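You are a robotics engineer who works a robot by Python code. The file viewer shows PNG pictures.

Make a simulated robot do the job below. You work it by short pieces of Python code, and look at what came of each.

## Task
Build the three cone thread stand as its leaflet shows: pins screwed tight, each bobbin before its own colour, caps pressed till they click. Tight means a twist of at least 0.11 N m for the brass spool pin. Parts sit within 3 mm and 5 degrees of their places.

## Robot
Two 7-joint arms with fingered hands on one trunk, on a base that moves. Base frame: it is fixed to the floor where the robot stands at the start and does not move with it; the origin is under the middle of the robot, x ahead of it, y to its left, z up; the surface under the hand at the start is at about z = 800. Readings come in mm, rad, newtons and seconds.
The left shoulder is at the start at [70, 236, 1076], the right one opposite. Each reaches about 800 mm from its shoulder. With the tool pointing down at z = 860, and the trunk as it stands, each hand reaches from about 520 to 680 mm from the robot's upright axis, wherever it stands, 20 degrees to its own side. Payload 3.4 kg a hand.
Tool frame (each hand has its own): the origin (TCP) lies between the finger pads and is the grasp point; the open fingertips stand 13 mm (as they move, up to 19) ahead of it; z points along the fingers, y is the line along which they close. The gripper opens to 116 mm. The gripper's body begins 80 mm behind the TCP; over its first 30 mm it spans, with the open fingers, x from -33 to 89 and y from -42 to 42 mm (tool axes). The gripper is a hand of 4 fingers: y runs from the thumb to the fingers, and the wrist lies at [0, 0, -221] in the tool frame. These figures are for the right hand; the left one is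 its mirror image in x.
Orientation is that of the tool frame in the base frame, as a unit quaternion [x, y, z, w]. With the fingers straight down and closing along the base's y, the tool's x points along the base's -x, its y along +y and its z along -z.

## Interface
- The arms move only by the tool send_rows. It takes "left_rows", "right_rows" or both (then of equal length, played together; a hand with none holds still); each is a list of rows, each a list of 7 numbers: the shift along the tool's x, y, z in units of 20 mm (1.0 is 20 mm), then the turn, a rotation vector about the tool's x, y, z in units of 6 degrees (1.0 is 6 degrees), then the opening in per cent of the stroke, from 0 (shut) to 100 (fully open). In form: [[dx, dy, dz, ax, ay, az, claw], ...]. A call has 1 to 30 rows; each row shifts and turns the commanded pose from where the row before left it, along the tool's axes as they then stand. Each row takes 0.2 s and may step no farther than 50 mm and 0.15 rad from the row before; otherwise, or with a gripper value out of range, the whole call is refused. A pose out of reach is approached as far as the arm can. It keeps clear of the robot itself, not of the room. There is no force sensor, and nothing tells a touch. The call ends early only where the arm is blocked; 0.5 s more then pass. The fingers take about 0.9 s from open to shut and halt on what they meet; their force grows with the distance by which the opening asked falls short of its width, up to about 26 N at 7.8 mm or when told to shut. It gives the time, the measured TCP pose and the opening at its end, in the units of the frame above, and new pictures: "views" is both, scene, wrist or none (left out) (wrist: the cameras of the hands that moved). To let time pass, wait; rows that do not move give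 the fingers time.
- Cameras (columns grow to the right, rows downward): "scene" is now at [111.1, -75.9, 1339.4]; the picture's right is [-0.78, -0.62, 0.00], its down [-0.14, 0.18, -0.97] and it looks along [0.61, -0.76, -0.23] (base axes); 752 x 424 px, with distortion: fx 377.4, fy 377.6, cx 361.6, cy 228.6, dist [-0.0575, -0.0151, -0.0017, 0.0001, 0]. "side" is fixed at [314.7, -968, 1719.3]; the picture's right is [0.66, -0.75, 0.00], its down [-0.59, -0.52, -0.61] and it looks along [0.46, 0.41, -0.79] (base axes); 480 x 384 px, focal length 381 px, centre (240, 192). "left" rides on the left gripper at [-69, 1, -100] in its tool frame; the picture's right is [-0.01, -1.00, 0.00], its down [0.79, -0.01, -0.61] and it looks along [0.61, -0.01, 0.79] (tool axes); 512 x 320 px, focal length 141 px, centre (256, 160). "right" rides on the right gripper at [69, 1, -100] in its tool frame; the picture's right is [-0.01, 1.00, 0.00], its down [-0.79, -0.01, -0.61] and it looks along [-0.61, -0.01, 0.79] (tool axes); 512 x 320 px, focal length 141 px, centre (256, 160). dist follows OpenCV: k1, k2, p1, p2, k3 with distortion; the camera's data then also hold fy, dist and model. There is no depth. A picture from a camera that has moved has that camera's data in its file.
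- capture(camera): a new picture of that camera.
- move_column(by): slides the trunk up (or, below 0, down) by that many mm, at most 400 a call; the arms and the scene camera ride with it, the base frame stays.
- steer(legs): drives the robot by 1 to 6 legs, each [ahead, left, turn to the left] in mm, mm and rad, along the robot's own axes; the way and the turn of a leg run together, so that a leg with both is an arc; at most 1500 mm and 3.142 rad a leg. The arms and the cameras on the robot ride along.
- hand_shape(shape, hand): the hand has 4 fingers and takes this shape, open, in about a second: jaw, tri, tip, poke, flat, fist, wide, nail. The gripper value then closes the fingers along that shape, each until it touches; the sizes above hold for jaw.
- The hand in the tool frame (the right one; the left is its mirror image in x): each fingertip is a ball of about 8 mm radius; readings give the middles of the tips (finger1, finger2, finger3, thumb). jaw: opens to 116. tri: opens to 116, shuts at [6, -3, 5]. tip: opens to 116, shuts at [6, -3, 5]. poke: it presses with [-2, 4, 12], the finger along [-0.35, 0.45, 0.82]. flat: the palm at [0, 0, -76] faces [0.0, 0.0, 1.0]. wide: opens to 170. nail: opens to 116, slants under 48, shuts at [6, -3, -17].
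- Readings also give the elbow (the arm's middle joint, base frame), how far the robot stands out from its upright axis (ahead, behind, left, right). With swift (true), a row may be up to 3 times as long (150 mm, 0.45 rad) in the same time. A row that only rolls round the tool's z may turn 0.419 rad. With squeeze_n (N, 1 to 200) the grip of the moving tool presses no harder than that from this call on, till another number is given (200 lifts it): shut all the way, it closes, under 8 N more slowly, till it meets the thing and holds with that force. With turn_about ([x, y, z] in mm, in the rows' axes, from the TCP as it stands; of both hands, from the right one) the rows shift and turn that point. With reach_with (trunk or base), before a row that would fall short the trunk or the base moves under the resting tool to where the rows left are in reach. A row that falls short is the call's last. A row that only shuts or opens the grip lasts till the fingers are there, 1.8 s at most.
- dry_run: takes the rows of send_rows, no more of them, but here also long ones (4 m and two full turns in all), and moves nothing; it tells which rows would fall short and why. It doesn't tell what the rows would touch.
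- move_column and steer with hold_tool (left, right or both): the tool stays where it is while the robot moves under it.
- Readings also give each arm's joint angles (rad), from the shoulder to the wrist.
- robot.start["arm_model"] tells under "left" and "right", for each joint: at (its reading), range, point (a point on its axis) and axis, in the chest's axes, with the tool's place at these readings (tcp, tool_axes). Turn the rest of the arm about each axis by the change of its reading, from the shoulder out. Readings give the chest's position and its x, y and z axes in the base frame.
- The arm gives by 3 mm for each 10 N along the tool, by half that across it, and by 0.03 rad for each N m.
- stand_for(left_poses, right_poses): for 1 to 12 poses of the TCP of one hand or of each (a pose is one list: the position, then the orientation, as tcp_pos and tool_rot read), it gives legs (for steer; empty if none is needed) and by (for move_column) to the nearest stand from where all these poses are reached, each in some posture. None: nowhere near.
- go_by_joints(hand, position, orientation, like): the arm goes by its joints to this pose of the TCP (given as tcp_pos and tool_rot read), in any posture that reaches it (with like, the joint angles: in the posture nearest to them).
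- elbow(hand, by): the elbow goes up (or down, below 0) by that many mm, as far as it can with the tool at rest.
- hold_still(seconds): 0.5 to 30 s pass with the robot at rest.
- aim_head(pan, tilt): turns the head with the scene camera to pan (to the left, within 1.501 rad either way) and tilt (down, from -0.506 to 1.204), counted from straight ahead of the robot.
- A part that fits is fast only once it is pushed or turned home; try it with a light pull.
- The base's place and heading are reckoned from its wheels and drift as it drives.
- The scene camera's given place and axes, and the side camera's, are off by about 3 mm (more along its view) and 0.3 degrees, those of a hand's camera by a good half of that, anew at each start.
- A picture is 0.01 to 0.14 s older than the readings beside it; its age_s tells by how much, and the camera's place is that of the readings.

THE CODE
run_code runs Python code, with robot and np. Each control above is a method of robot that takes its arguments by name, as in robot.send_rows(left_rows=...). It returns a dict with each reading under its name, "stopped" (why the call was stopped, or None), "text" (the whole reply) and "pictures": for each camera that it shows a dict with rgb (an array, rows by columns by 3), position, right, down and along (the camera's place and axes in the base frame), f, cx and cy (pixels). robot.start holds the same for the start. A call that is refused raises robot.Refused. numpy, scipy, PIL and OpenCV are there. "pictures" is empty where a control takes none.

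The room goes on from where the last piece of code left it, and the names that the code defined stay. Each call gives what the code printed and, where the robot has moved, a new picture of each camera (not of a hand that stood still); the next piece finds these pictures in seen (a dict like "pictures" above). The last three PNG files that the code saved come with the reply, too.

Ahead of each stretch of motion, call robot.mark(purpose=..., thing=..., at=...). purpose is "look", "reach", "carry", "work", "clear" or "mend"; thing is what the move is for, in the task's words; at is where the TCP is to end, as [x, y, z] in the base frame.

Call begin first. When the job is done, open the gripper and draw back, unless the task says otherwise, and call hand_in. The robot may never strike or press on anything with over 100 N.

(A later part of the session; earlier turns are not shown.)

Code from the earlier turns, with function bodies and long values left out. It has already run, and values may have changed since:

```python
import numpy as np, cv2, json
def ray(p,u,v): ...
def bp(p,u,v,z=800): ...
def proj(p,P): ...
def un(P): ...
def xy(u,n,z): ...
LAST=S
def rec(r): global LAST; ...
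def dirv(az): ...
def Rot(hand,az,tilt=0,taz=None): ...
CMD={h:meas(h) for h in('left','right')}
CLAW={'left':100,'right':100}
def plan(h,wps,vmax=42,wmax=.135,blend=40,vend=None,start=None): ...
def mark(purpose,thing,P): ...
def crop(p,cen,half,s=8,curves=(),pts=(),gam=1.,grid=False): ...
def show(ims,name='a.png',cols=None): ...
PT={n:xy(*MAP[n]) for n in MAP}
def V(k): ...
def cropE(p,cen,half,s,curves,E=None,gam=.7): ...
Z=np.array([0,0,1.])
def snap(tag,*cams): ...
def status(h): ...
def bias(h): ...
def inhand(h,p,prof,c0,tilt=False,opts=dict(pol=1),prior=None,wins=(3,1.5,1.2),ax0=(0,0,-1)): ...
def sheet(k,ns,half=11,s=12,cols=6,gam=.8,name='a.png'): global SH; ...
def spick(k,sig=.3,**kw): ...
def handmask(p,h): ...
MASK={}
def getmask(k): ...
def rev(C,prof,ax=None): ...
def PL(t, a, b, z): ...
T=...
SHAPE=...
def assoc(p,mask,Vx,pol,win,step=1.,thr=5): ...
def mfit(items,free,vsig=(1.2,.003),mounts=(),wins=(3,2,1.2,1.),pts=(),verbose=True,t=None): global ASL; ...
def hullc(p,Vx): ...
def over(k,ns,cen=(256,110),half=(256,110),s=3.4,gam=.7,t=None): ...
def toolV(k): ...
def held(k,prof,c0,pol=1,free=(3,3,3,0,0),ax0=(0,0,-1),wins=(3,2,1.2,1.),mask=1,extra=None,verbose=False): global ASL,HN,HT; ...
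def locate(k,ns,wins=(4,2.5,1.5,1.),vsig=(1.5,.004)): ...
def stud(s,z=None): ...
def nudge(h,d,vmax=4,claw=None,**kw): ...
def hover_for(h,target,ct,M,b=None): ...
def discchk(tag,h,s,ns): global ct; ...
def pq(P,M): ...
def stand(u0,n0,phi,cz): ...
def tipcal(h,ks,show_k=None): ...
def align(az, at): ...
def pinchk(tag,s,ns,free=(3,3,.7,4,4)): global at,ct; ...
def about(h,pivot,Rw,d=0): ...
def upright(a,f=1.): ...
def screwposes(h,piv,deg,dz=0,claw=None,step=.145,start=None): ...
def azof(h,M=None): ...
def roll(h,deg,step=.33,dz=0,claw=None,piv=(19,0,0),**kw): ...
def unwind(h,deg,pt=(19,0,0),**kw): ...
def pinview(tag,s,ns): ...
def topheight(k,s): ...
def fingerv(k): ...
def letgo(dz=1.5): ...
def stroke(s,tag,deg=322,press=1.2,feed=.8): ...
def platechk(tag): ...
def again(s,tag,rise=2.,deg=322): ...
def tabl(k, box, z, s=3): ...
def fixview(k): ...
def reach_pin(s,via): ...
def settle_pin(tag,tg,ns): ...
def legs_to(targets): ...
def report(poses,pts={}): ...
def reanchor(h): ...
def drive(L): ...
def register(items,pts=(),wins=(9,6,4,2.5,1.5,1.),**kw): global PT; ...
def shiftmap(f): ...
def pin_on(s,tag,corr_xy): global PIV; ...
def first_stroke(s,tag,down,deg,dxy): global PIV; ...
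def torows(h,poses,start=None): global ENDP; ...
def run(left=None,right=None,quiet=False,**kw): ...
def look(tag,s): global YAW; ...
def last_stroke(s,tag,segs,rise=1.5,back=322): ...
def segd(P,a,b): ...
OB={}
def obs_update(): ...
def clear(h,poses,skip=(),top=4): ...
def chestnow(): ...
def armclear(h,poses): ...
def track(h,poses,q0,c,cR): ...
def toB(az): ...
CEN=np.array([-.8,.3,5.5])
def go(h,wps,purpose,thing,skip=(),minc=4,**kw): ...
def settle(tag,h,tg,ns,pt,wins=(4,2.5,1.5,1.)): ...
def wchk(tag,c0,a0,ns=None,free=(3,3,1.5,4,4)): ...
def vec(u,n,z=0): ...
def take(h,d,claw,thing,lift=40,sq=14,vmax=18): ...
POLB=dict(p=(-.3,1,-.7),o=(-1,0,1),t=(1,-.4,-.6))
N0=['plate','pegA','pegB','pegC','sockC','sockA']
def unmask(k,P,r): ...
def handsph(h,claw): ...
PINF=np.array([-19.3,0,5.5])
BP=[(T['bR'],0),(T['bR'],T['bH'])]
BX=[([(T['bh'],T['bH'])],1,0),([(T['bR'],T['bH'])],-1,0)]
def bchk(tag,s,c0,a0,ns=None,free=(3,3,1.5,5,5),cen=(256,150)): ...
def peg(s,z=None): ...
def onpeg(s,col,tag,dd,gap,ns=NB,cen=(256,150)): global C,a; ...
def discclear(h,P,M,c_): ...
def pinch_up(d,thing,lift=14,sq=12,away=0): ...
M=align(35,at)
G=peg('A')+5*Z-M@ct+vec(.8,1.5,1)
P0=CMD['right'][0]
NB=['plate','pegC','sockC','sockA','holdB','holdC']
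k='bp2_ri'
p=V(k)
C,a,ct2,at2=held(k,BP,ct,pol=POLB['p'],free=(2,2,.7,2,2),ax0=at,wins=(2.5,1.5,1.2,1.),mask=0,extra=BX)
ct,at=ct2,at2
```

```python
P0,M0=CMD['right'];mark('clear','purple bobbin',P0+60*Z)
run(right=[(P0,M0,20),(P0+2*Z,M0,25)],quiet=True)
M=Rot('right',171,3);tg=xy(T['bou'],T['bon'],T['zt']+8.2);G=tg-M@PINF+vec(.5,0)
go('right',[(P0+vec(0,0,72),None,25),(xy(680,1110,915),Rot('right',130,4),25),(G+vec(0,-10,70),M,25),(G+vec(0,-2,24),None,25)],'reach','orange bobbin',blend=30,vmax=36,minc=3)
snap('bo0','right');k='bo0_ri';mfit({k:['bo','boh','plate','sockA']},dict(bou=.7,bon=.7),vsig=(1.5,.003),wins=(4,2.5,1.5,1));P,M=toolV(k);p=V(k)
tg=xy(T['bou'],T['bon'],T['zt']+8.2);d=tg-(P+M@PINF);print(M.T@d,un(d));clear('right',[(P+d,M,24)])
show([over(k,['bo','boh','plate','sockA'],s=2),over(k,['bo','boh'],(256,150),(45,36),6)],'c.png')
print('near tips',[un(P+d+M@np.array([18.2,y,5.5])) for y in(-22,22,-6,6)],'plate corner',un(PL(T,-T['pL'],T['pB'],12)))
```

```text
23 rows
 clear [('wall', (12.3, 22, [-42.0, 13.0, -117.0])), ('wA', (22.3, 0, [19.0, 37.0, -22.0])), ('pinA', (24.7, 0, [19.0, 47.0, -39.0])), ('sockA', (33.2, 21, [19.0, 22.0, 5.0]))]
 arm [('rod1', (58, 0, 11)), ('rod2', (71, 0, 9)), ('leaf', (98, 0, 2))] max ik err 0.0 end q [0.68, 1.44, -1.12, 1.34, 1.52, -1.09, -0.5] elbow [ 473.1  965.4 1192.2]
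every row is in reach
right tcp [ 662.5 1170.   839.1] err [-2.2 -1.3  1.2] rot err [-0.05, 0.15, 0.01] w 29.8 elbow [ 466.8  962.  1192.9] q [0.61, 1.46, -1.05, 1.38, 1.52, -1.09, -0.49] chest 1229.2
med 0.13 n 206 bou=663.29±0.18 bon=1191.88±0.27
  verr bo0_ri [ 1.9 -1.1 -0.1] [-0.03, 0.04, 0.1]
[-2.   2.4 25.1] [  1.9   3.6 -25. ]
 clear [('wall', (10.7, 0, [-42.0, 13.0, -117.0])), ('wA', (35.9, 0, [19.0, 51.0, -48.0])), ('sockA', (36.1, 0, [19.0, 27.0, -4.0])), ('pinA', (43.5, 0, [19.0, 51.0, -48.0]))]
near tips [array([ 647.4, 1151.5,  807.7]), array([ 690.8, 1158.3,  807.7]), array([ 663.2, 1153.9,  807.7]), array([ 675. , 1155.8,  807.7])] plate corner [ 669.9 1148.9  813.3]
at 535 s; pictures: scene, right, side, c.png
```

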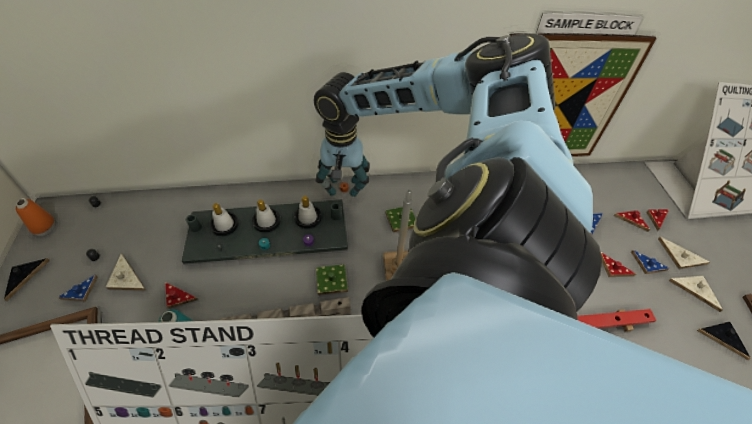

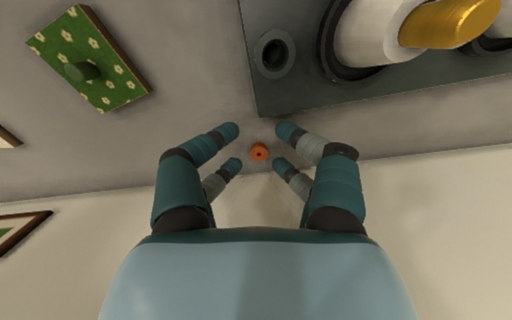

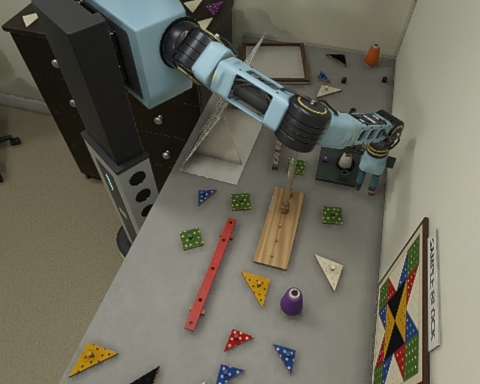

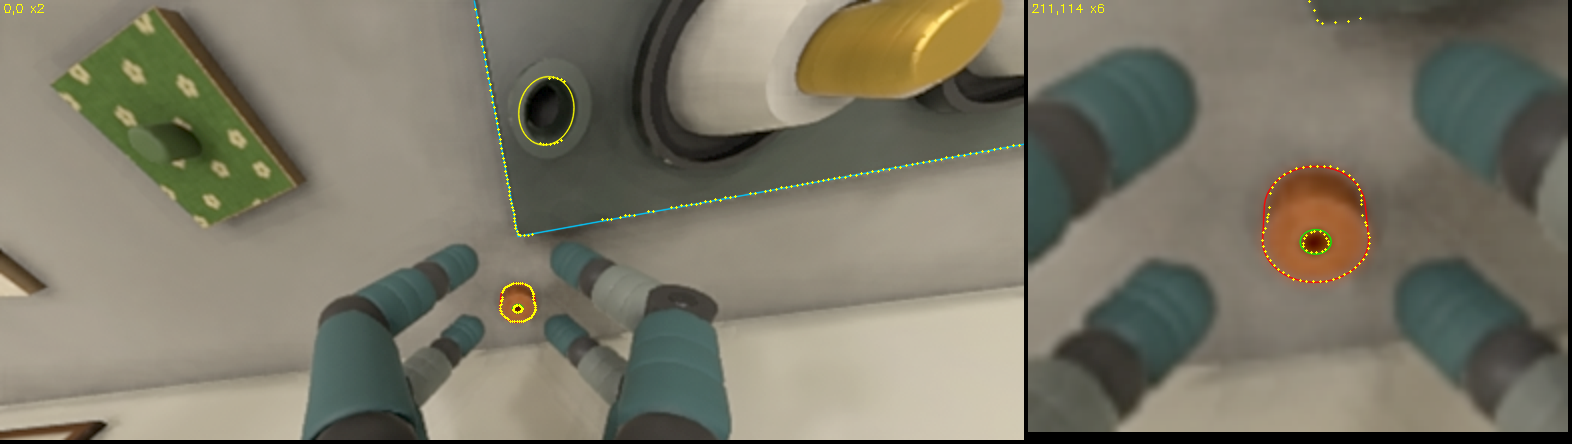

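```python
Mg=M.copy();pinch_up(d+vec(0,.4,.8),'orange bobbin',lift=16)
at0=Mg.T@Z;C,a,ct,at=bchk('bo1','o',PINF-8.8*at0,at0,free=(2,2,1,5,5))
```

```text
right tcp [ 664.1 1175.2  814.9] err [-2.4 -0.1  1.2] rot err [0.01, 0.1, 0.02] w 3.7 elbow [ 475.7  963.1 1175.2] q [0.6, 1.39, -1.06, 1.29, 1.5, -1.07, -0.52] chest 1230.3
[[19.2, 8.1, 4.7], [-18.3, 17.9, 5.2], [-18.2, -15.7, 3.3], [17.4, -6.5, 4.9]]
right tcp [ 665.2 1175.   830.3] err [-1.3 -0.3  0.6] rot err [-0.07, -0.09, 0.02] w 5.7 elbow [ 477.   968.1 1185.4] q [0.6, 1.42, -1.05, 1.33, 1.5, -1.09, -0.51] chest 1229.3
[[19.7, 5.6, 2.8], [-18.3, 13.8, 4.1], [-19.9, -15.2, 4.1], [19.0, -5.0, 3.7]]
bobbin [ 661.9 1193.6  816.9] [-18.2  -0.3  14.5] [-3.1  1.1] world tilt [1.  0.2] {'held': 42, 'held0': 17, 'held1': 21}
at 539 s; pictures: scene, right, side, c.png
```

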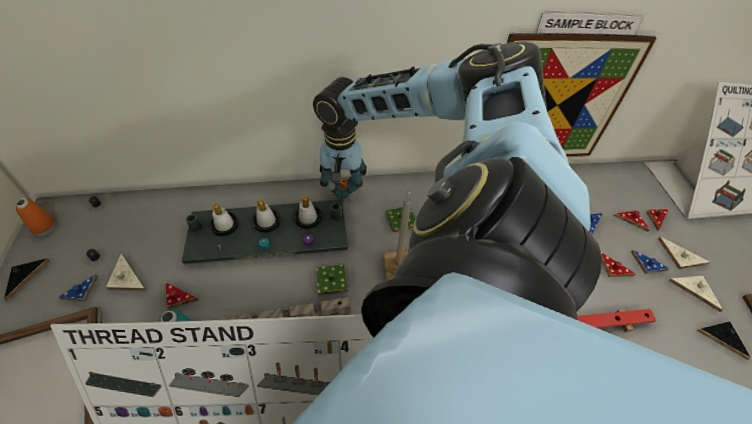

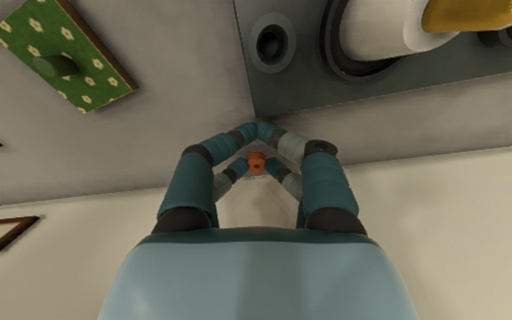

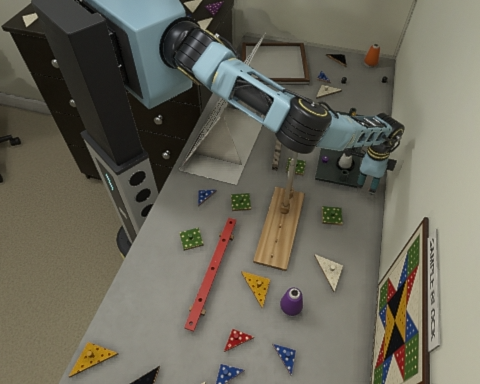

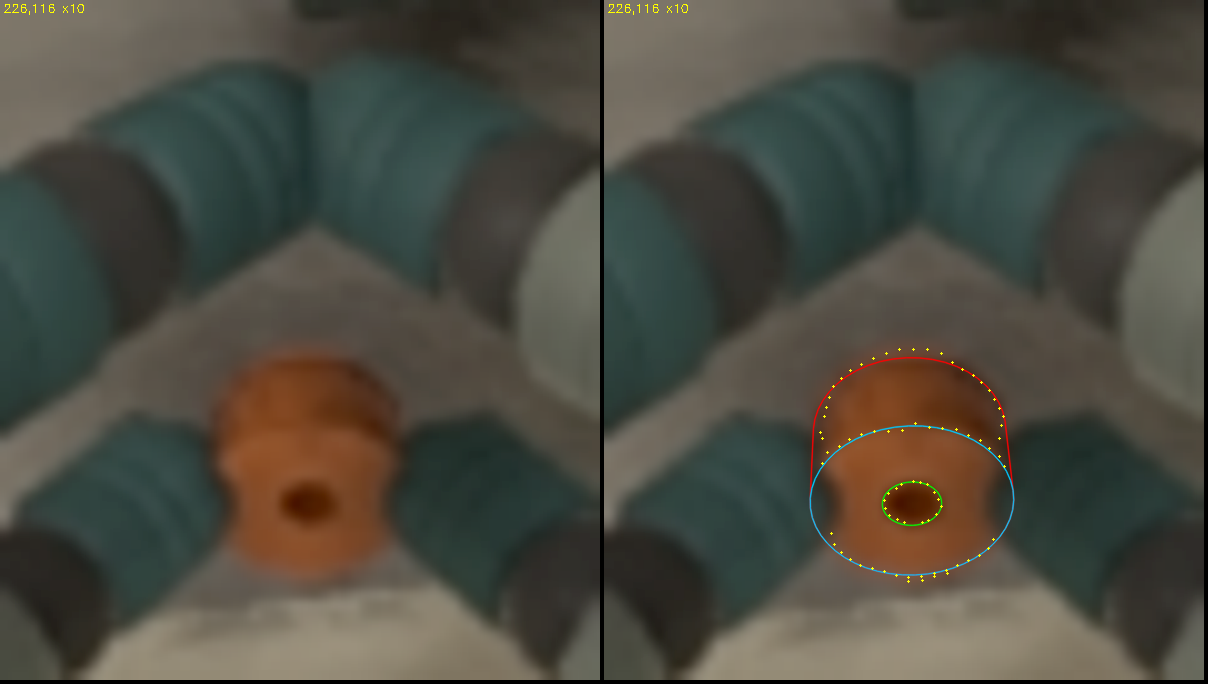

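```python
at=np.array([-.052,.005,-.9986]);at/=np.linalg.norm(at)
M=align(172,at);G=peg('C')+5*Z-M@ct+vec(1.4,1.8,0);P0=CMD['right'][0]
go('right',[(P0+vec(0,-8,72),None,0),(xy(800,1060,908),M,0),(G+vec(-20,0,35),M,0),(G+14*Z,M,0),(G,None,0)],'carry','orange bobbin',blend=32,vmax=34)
NB=['plate','sockC','sockA']
C,a,ct2,at2=bchk('bo2','o',ct,at,NB,free=(2,2,1,3,3));print('to go',un(peg('C')-C),LAST['right_fingertips'])
```

```text
14 rows
 clear [('wall', (9.8, 0, [-42.0, 13.0, -117.0])), ('pinA', (18.3, 4, [19.0, 8.0, 5.0])), ('pinB', (26.8, 8, [-19.0, 8.0, 5.0])), ('wA', (32.5, 4, [19.0, 8.0, 5.0]))]
 arm [('rod1', (38, 13, 7)), ('rod2', (63, 9, 7)), ('leaf', (72, 13, 3))] max ik err 0.0 end q [0.9, 0.8, -1.08, 1.38, 1.09, -1.47, 0.07] elbow [ 625.1  956.3 1111.9]
every row is in reach
right tcp [ 920.2 1015.7  848.9] err [-2.1 -1.4  0.9] rot err [-0.19, -0.3, 0.12] w 5.6 elbow [ 619.1  958.2 1106.8] q [0.87, 0.81, -1.05, 1.42, 1.06, -1.48, 0.08] chest 1230.7
 locate bo2_ri [-0.8 -2.   0.1] [0.05, 0.06, 0.2] {'plate': 102, 'sockA': 29}
bobbin [ 917.3 1032.4  835.8] [-18.2   0.2  14.2] [-2.3 -0.4] world tilt [-0.7 -1. ] {'held': 36, 'held0': 18, 'held1': 34}
to go [ 0.7  1.5 -6.2] [[19.7, 5.6, 2.8], [-18.3, 13.8, 4.1], [-19.9, -15.2, 4.1], [19.0, -5.0, 3.7]]
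at 542 s; pictures: scene, right, side, c.png, b.png
```

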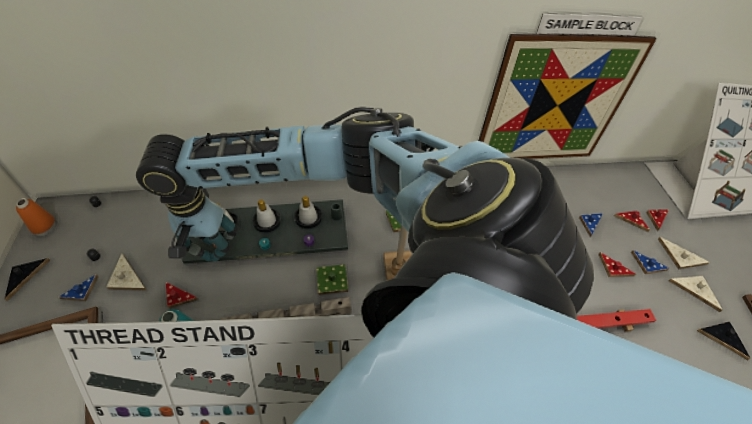

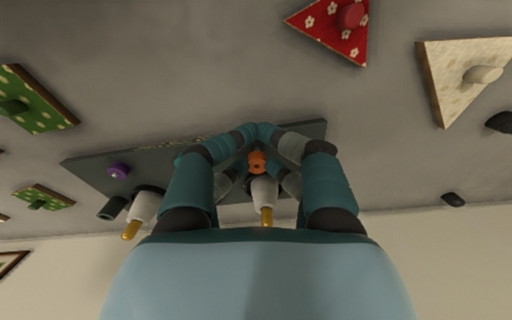

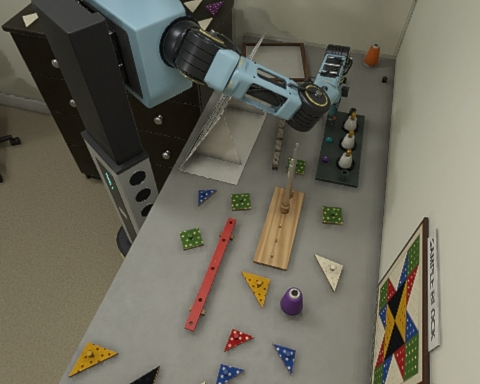

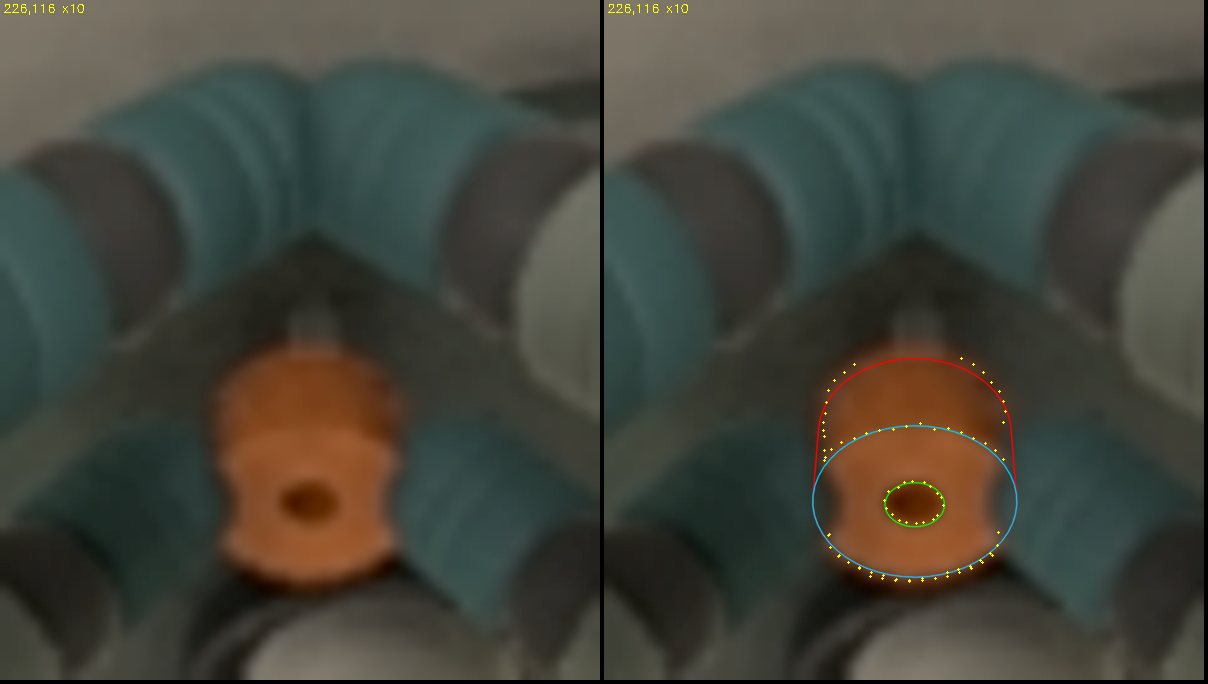

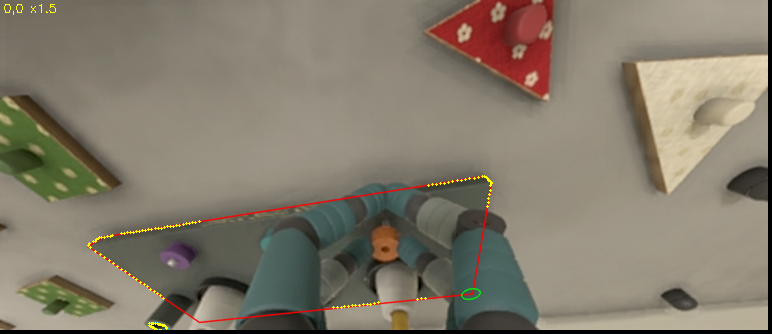

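```python
ct,at=ct2,at2
P0,M0=CMD['right'];armclear('right',[(P0-10*Z,M0,0),(P0-23*Z,M0,0)])
onpeg('C','o','bo3',vec(.6,1.5),6.2,ns=['plate','sockA'])
```

```text
arm [('rod1', (32, 1, 7)), ('leaf', (69, 1, 3)), ('rod2', (74, 1, 7))] max ik err 0.0 end q [0.86, 0.77, -1.06, 1.33, 1.05, -1.42, 0.05] elbow [ 628.5  950.8 1102.6]
 locate bo3a_ri [-0.2 -2.3  1.8] [-0.04, 0.07, 0.13] {'plate': 105, 'sockA': 30}
bobbin [ 917.7 1034.5  823.8] [-18.    0.2  15.1] [-7.7 -0.2] world tilt [-1.2  4.5] {'held': 33, 'held0': 17, 'held1': 35}
to go [  0.4  -0.6 -10.1]
right tcp [ 922.1 1017.5  827.6] err [-0.9 -0.8  0.5] rot err [-0.13, -0.26, 0.0] w 5.7 elbow [ 622.9  952.7 1101.5] q [0.86, 0.78, -1.06, 1.36, 1.04, -1.44, 0.06] chest 1230.7
 locate bo3b_ri [-1.5 -1.9  1.5] [-0.03, -0.08, -0.09] {'plate': 105, 'sockA': 32}
bobbin [ 918.4 1033.4  816.5] [-17.2   0.3  13.6] [-3.5 -0.6] world tilt [-1.1  0. ] {'held': 41, 'held0': 8, 'held1': 34}
to go [-0.3  0.5 -2.8]
at 545 s; pictures: scene, right, side, c.png, b.png
```

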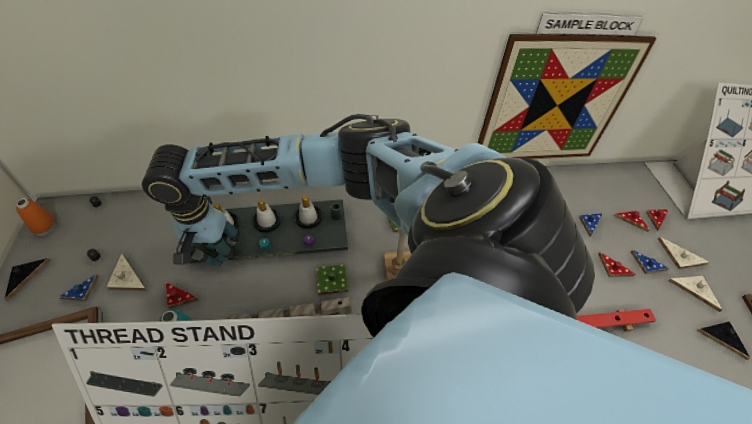

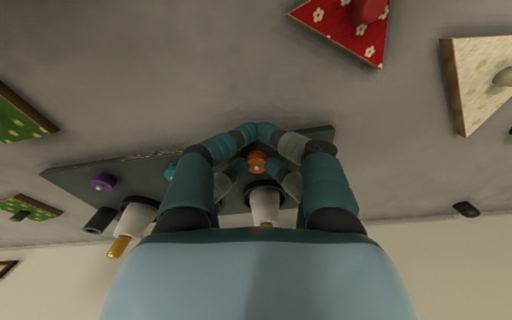

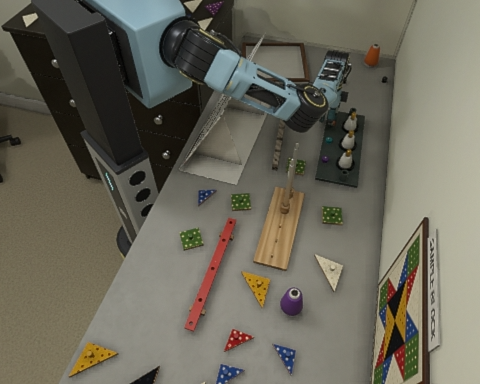

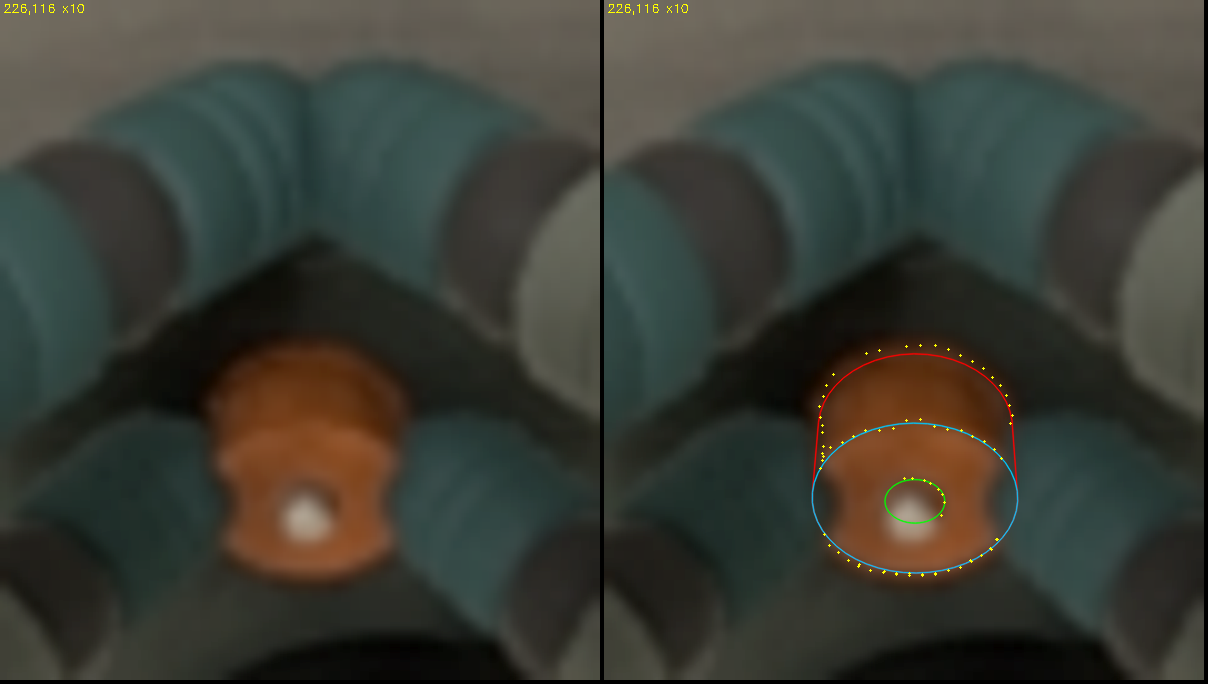

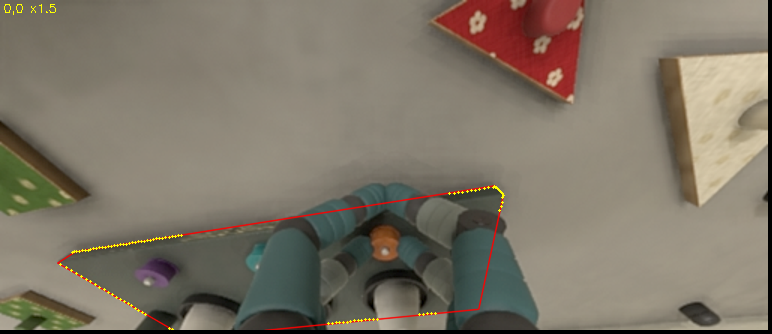

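```python
snap('k0','scene','side')
for s,nm in zip('pto',('purple','teal','orange')): T[f'c{s}u'],T[f'c{s}n']=un(PT[nm])[:2]
T.update(cR=25.,cr=16.,cz0=4.,cz1=77.,cH=83.,ctr=12.,cth=8.)
ims=[]
for k,s,hf,sc_ in[('b1b_ri','t',(50,42),5),('b7r_ri','t',(62,42),4),('b21_ri','t',(50,42),5),('w2a_ri','p',(62,52),4),('p1a_ri','p',(50,42),5),('b1_ri','o',(42,35),6),('k0_si','t',(62,52),4),('k0_si','p',(25,21),10)]:
    p=V(k);c_=proj(p,xy(T[f'c{s}u'],T[f'c{s}n'],843)).ravel();print(k,c_)
    if not(0<c_[0]<512 and 0<c_[1]<384): continue
    ims.append(crop(p,c_,hf,sc_,gam=.7))
show(ims,'c.png',cols=3)
```

```text
b1b_ri [416.4 198.5]
b7r_ri [ 55.2 181.7]
b21_ri [198.5 241.1]
w2a_ri [ 36.8 126.4]
p1a_ri [200.8 215.7]
b1_ri [ 86.6 241.9]
k0_si [284.9 101.5]
k0_si [292.  301.3]
at 545 s; pictures: c.png
```

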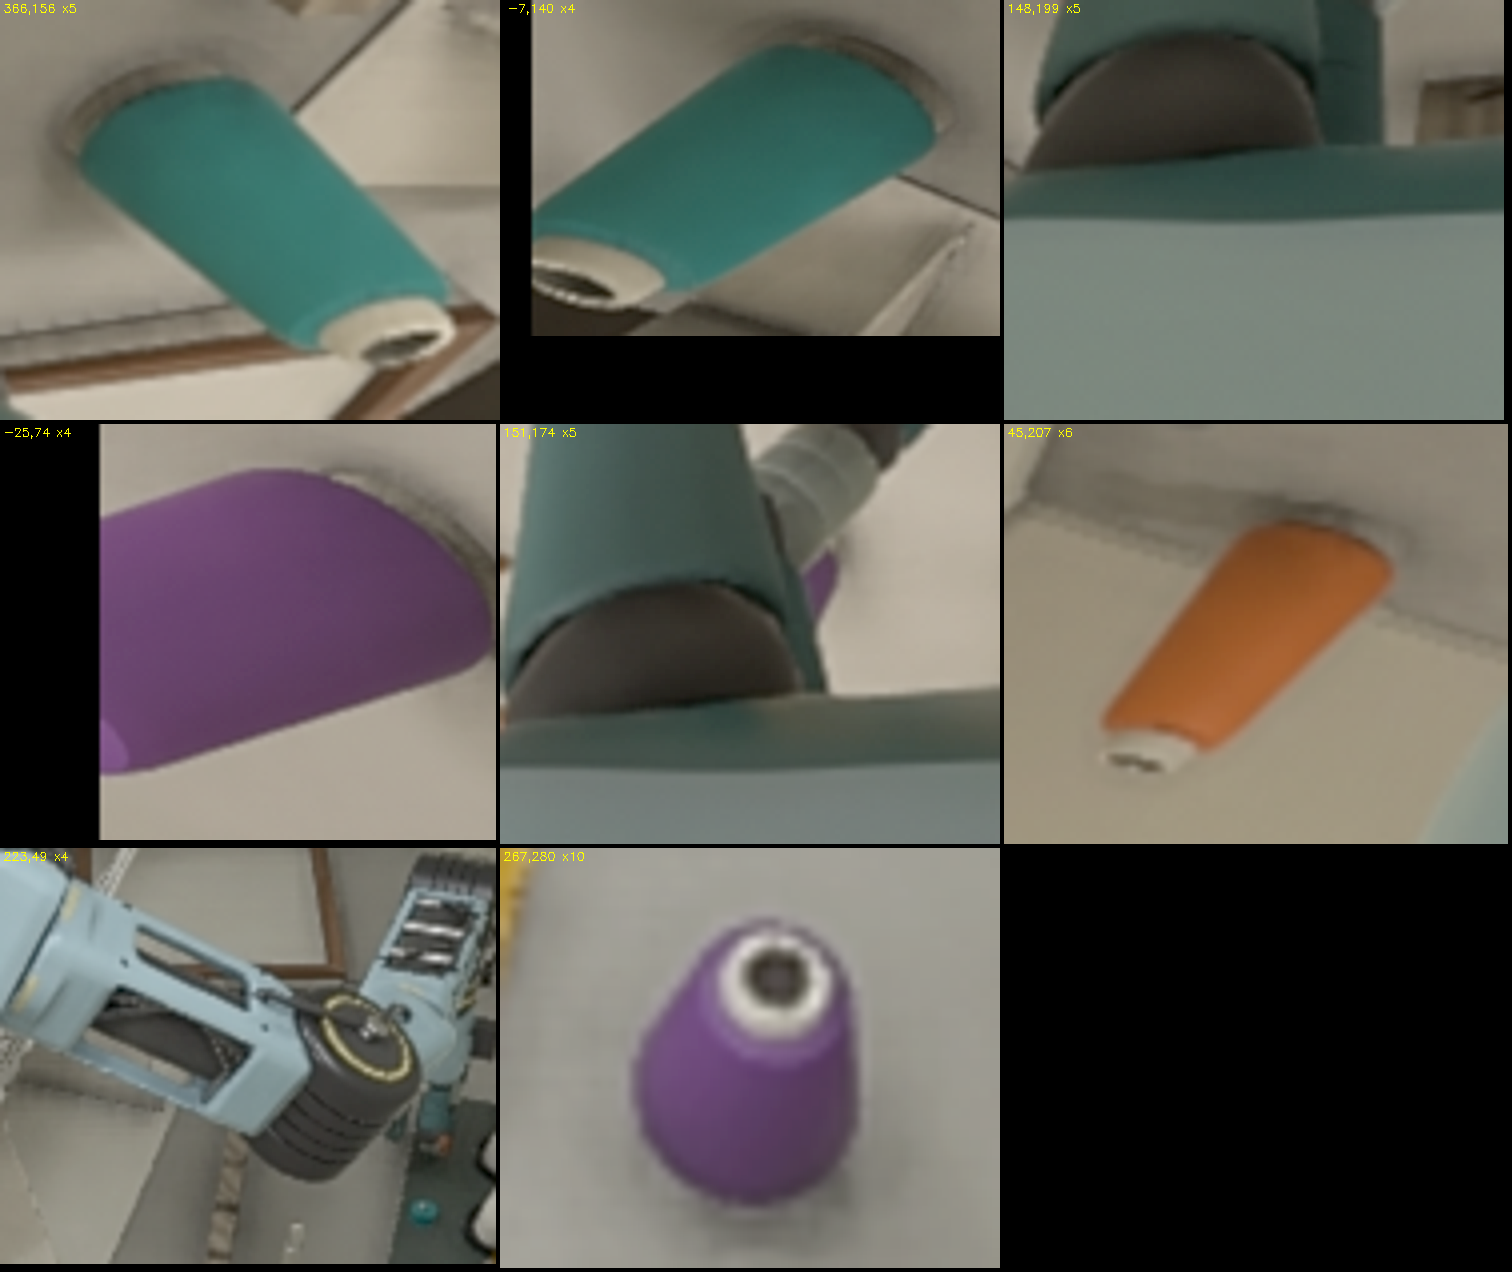

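```python
for s in 'pto':
    SHAPE['c'+s]=(lambda t,s=s:rev(xy(t[f'c{s}u'],t[f'c{s}n'],t['zt']),[(t['cR'],t['cz0']),(t['cr'],t['cz1'])]),POLB[s])
    SHAPE[f'c{s}h']=(lambda t,s=s:rev(xy(t[f'c{s}u'],t[f'c{s}n'],t['zt']),[(t['cth'],t['cH'])]),1)
    SHAPE[f'c{s}t']=(lambda t,s=s:rev(xy(t[f'c{s}u'],t[f'c{s}n'],t['zt']),[(t['ctr']+.7,t['cz1']),(t['ctr'],t['cH'])]),None)
    SHAPE[f'c{s}b']=(lambda t,s=s:rev(xy(t[f'c{s}u'],t[f'c{s}n'],t['zt']),[(t['cbR'],0),(t['cbR']-.7,t['cz0'])]),None)
T.update(cR=26.,cr=17.,cz0=6.,cz1=76.,cbR=24.)
for k,r_ in(('b1b_ri',52),('b7r_ri',66),('b7g_ri',60),('b70_ri',60)): unmask(k,xy(T['ctu'],T['ctn'],843),r_)
it={'b1b_ri':N0+['spinC','ct','cth','ctt'],'b7r_ri':N0+['spinC','ct','cth','ctt'],'w2a_ri':['plate','w2','w2h','w3','cp'],'b1_ri':N0+['spinA','co']}
mfit(it,dict(ctu=3,ctn=3,cpu=3,cpn=3,cou=3,con=3,cR=3,cr=3,cz0=3,cz1=3,cH=1.5,ctr=2,cth=2),vsig=(1.5,.004),wins=(5,4,3,2,1.2,1))
ims=[]
for k,s,hf,sc_ in[('b1b_ri','t',(50,42),5),('b7r_ri','t',(62,52),4),('w2a_ri','p',(62,52),4),('b1_ri','o',(42,35),6),('k0_si','p',(25,21),10)]:
    p=V(k);c_=proj(p,xy(T[f'c{s}u'],T[f'c{s}n'],843)).ravel();ims.append(over(k,['c'+s,f'c{s}h',f'c{s}t',f'c{s}b'],c_,hf,sc_))
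ims.append(crop(V('w3f_si'),(245,120),(62,52),4,gam=.7))
show(ims,'c.png',cols=3)
```

```text
med 0.187 n 1337 ctu=960.04±0.39 ctn=857.11±0.88 cpu=246.01±0.80 cpn=1031.35±0.28 cou=1338.54±2.19 con=1136.63±0.78 cR=27.34±0.13 cr=17.75±0.14 cz0=10.11±0.55 cz1=76.84±0.37 cH=82.81±0.36 ctr=11.46±0.15 cth=8.05±0.15
  verr b1b_ri [ 0.1 -0.5  2.1] [-0.13, 0.08, 0.29]
  verr b7r_ri [ 2.  -1.   0.5] [0.08, 0.05, 0.12]
  verr w2a_ri [-1.2 -1.4  2.5] [0.1, 0.23, -0.14]
  verr b1_ri [-1.1 -0.1 -0.4] [0.02, 0.05, 0.01]
at 545 s; pictures: c.png
```

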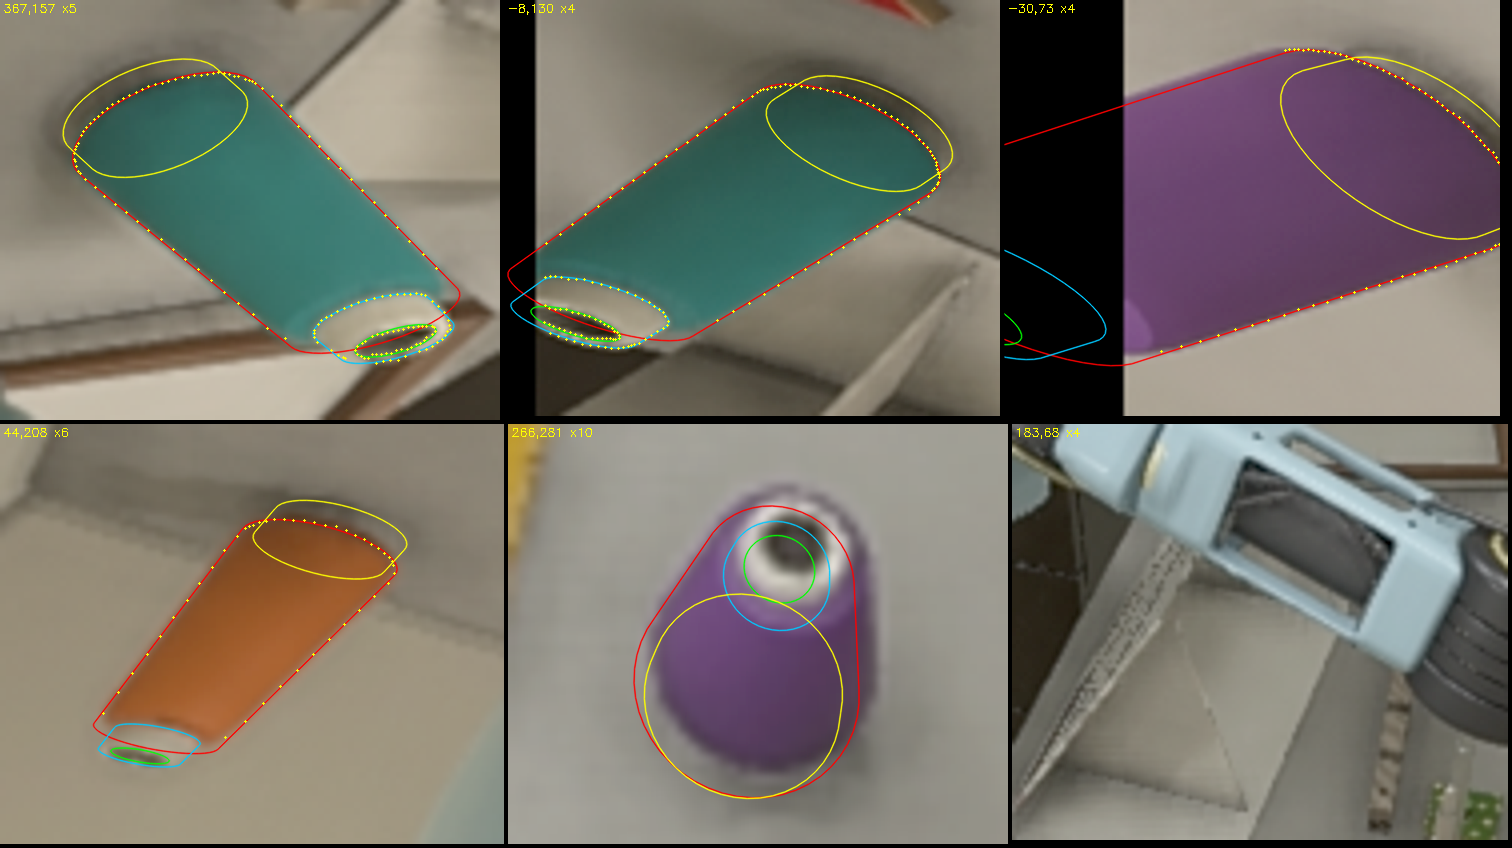

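```python
P0,M0=CMD['right'];mark('clear','orange bobbin',P0+60*Z)
run(right=[(P0-1.2*Z,M0,0),(P0-1*Z,M0,20),(P0+2*Z,M0,25)],quiet=True)
OB['leaf']=(xy(575,762,1063),xy(1000,765,1063),3);OB['leaf2']=(xy(575,700,965),xy(1000,703,965),3);OB['strut']=(xy(975,800,803),xy(975,720,990),5)
OB['teal']=(xy(T['ctu'],T['ctn'],815),xy(T['ctu'],T['ctn'],866),20)
M=Rot('right',125);tg=xy(T['ctu'],T['ctn'],T['zt']+47);G=tg-M@CEN+vec(.8,1.8)
go('right',[(P0+vec(3,-8,60),None,30),(G+vec(-8,40,75),M,56),(G+vec(0,0,62),M,58),(G+50*Z,None,58)],'reach','teal thread cone',blend=30,vmax=36,minc=3)
snap('ct0','right');k='ct0_ri';unmask(k,xy(T['ctu'],T['ctn'],855),29);mfit({k:['ct','cth','ctt','plate']},dict(ctu=1.,ctn=1.),vsig=(1.5,.003),wins=(4,2.5,1.5,1));P,M=toolV(k);p=V(k)
tg=xy(T['ctu'],T['ctn'],T['zt']+47);d=tg-(P+M@CEN);print(M.T@d,un(d));clear('right',[(P+d,M,56)]);armclear('right',[(P+d,M,56)])
show([over(k,['ct','cth','ctt','plate'],(256,160),(256,160),s=2.6)],'c.png')
```

```text
12 rows
 clear [('teal', (27.0, 11, [-19.0, -42.0, 5.0])), ('wC', (38.5, 0, [-19.0, 23.0, 5.0])), ('strut', (41.5, 11, [19.0, -42.0, 5.0])), ('sockC', (44.3, 0, [-19.0, 33.0, -13.0]))]
 arm [('rod1', (35, 0, 7)), ('leaf', (55, 11, 15)), ('rod2', (76, 0, 7))] max ik err 0.0 end q [0.86, 0.6, -0.98, 1.7, 1.01, -1.75, 1.28] elbow [ 667.4  928.6 1086.2]
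every row is in reach
right tcp [961.1 856.9 902.3] err [-0.2 -1.3 -1.5] rot err [-0.28, 0.06, -0.06] w 67.6 elbow [ 664.6  929.7 1082.7] q [0.85, 0.6, -0.99, 1.71, 1.0, -1.75, 1.28] chest 1230.3
med 0.231 n 240 ctu=960.20±0.84 ctn=857.29±0.59
  verr ct0_ri [-0.4 -1.2  0.4] [0.24, -0.06, -0.06]
[-1.2  0.6 48.6] [ -0.3   1.2 -48.6]
 clear [('teal', (16.3, 0, [-19.0, 40.0, 5.0])), ('strut', (23.8, 0, [19.0, -40.0, 5.0])), ('leaf', (37.5, 0, [0.0, 0.0, -221.0])), ('leaf2', (89.0, 0, [74.0, -9.0, -105.0]))]
 arm [('leaf', (36, 0, 15)), ('rod1', (42, 0, 7)), ('rod2', (94, 0, 7))] max ik err 0.0 end q [0.79, 0.59, -1.03, 1.64, 0.94, -1.63, 1.25] elbow [ 661.2  920.5 1071.5]
at 551 s; pictures: scene, right, side, c.png
```

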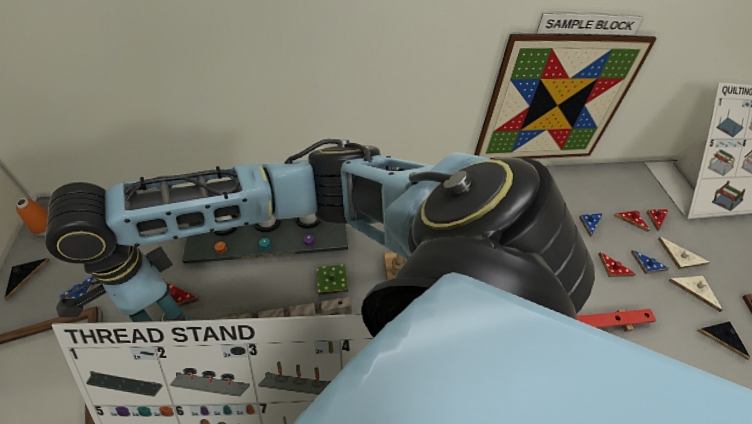

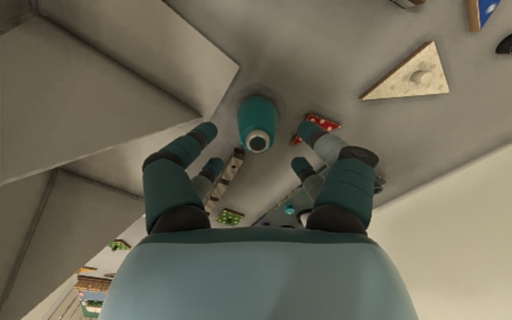

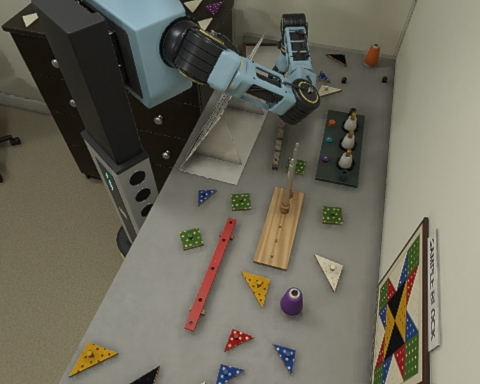

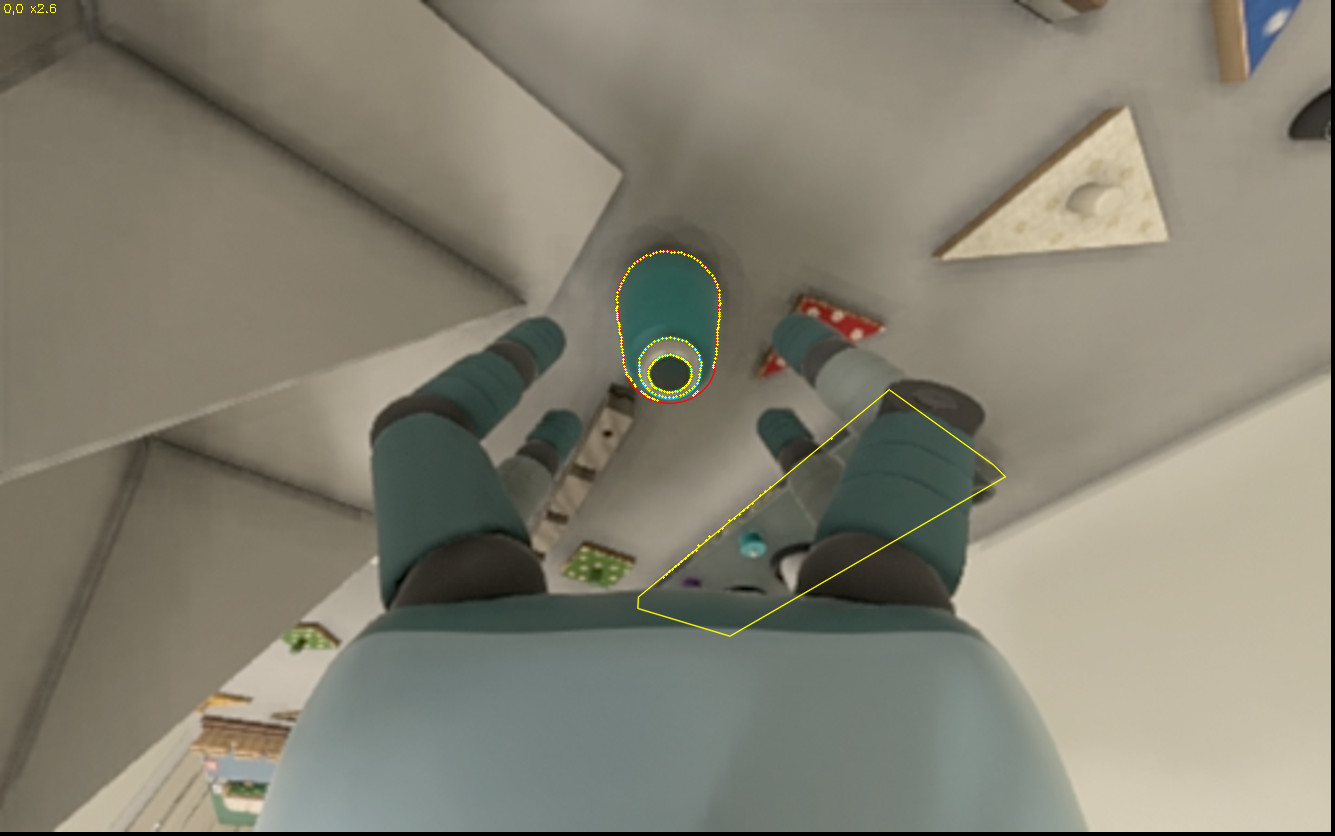

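```python
F=bp(p,202,117,803);o_,d_=ray(p,0,183);U_=dirv(90);X=o_+d_*((F-o_)@U_)/(d_@U_);print('strut foot',un(F),'point on edge',un(X))
OB['strut']=(F,F+(X-F)*1.6,2);clear('right',[(P+d,M,56),(P+d/2,M,56)])
mark('reach','teal thread cone',CMD['right'][0])
r=rec(robot.elbow(hand='right',by=60));status('right')
snap('ct1','right');k='ct1_ri';unmask(k,xy(T['ctu'],T['ctn'],855),29);mfit({k:['ct','cth','ctt','plate']},{},vsig=(1.5,.003),wins=(3,1.5,1),verbose=False);P,M=toolV(k);d=tg-(P+M@CEN);print(M.T@d)
```

```text
strut foot [912.8 792.6 803. ] point on edge [912.8 745.6 959.5]
 clear [('teal', (16.3, 0, [-19.0, 40.0, 5.0])), ('strut', (30.6, 0, [19.0, -57.0, -48.0])), ('leaf', (37.5, 0, [0.0, 0.0, -221.0])), ('leaf2', (87.1, 1, [19.0, -57.0, -48.0]))]
right tcp [960.8 857.4 902.2] err [-0.6 -0.8 -1.7] rot err [-0.35, 0.09, -0.04] w 67.7 elbow [ 668.6  956.9 1145.2] q [1.17, 0.7, -1.4, 1.72, 1.25, -1.52, 1.39] chest 1231.1
[-0.8  0.6 48.8]
at 552 s; pictures: scene, side
```

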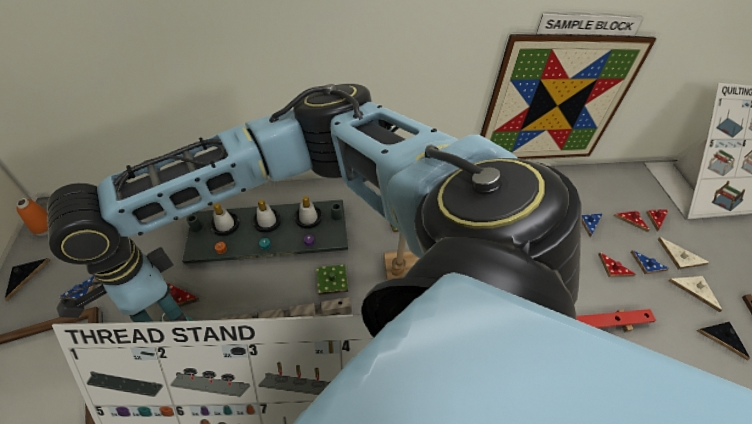

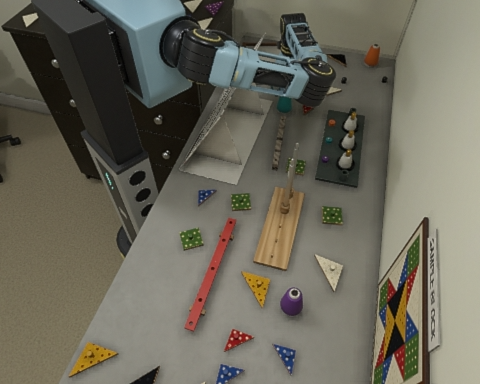

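```python
def take(h,d,claw,thing,lift=40,sq=14,vmax=18,nshut=3):
    G=CMD[h][0]+d;mark('reach',thing,G)
    ps=plan(h,[(CMD[h][0]+d*[1,1,.3],None,CLAW[h]),(G,None,claw)],vmax=vmax,blend=8)
    run(**{h:ps+[(G,ps[-1][1],0)]*nshut},squeeze_n=sq);print(LAST[h+'_fingertips'])
    mark('carry',thing,G+lift*Z);run(**{h:plan(h,[(G+lift*Z,None,0)],vmax=14)});print(LAST[h+'_fingertips'])
CP=[(T['cR'],T['cz0']),(T['cr'],T['cz1'])];CX=[([(T['cth'],T['cH'])],1,0),([(T['ctr']+.7,T['cz1']),(T['ctr'],T['cH'])],-1,0)]
def cchk(tag,h,s,c0,a0,ns=None,free=(3,3,2,3,3)):
    snap(tag,h);k=tag+'_'+h[:2]
    if ns: locate(k,ns)
    i0=over(k,ns,s=1.5) if ns else None
    P,M=toolV(k);p=V(k);m=getmask(k).copy();c_=proj(p,P+M@(np.array(c0)+np.array(a0)*T['cz1'])).ravel();cv2.ellipse(m,(int(c_[0]),int(c_[1])-3),(25,21),0,0,360,0,-1);MASK[k]=m
    C,a,ct,at=held(k,CP,c0,pol=None,free=free,ax0=a0,wins=(3,2,1.2,1.),mask=1,extra=CX)
    print('cone',un(C),ct,np.degrees(at[:2]),'world tilt',np.degrees([a@dirv(90),a@dirv(0)]).round(1),{n:len(e) for kk,n,e in ASL})
    show([cropE(p,(256,150),(55,58),6,[hullc(p,SHAPE[n][0](HT)) for n in HN],np.vstack([e for _,_,e in ASL]),.8)]+([i0] if ns else []),'c.png');return C,a,ct,at
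take('right',d,52,'teal thread cone',lift=30,sq=18)
C,a,ct,at=cchk('ct2','right','t',CEN+[0,0,47],(0,0,-1))
```

```text
right tcp [959.9 857.7 855.8] err [-1.5 -1.6  0.7] rot err [-0.12, -0.06, 0.0] w 24.7 elbow [ 672.9  951.3 1128. ] q [1.09, 0.67, -1.43, 1.64, 1.18, -1.44, 1.36] chest 1231.1
[[18.8, 19.6, 3.8], [-19.6, 17.6, 3.7], [-18.5, -20.4, 3.8], [19.2, -18.0, 3.6]]
right tcp [959.5 859.  884.1] err [-1.8 -0.2 -1. ] rot err [-0.19, 0.03, -0.07] w 24.6 elbow [ 668.5  956.  1143.7] q [1.15, 0.69, -1.42, 1.69, 1.23, -1.48, 1.38] chest 1231.1
[[18.8, 19.6, 3.8], [-19.6, 17.6, 3.7], [-18.5, -20.4, 3.8], [19.2, -18.0, 3.6]]
cone [959.  859.6 827.8] [-0.8 -0.  56.2] [-1.   0.4] world tilt [-0.8  0.8] {'held': 66, 'held0': 36, 'held1': 75}
at 557 s; pictures: scene, right, side, c.png
```

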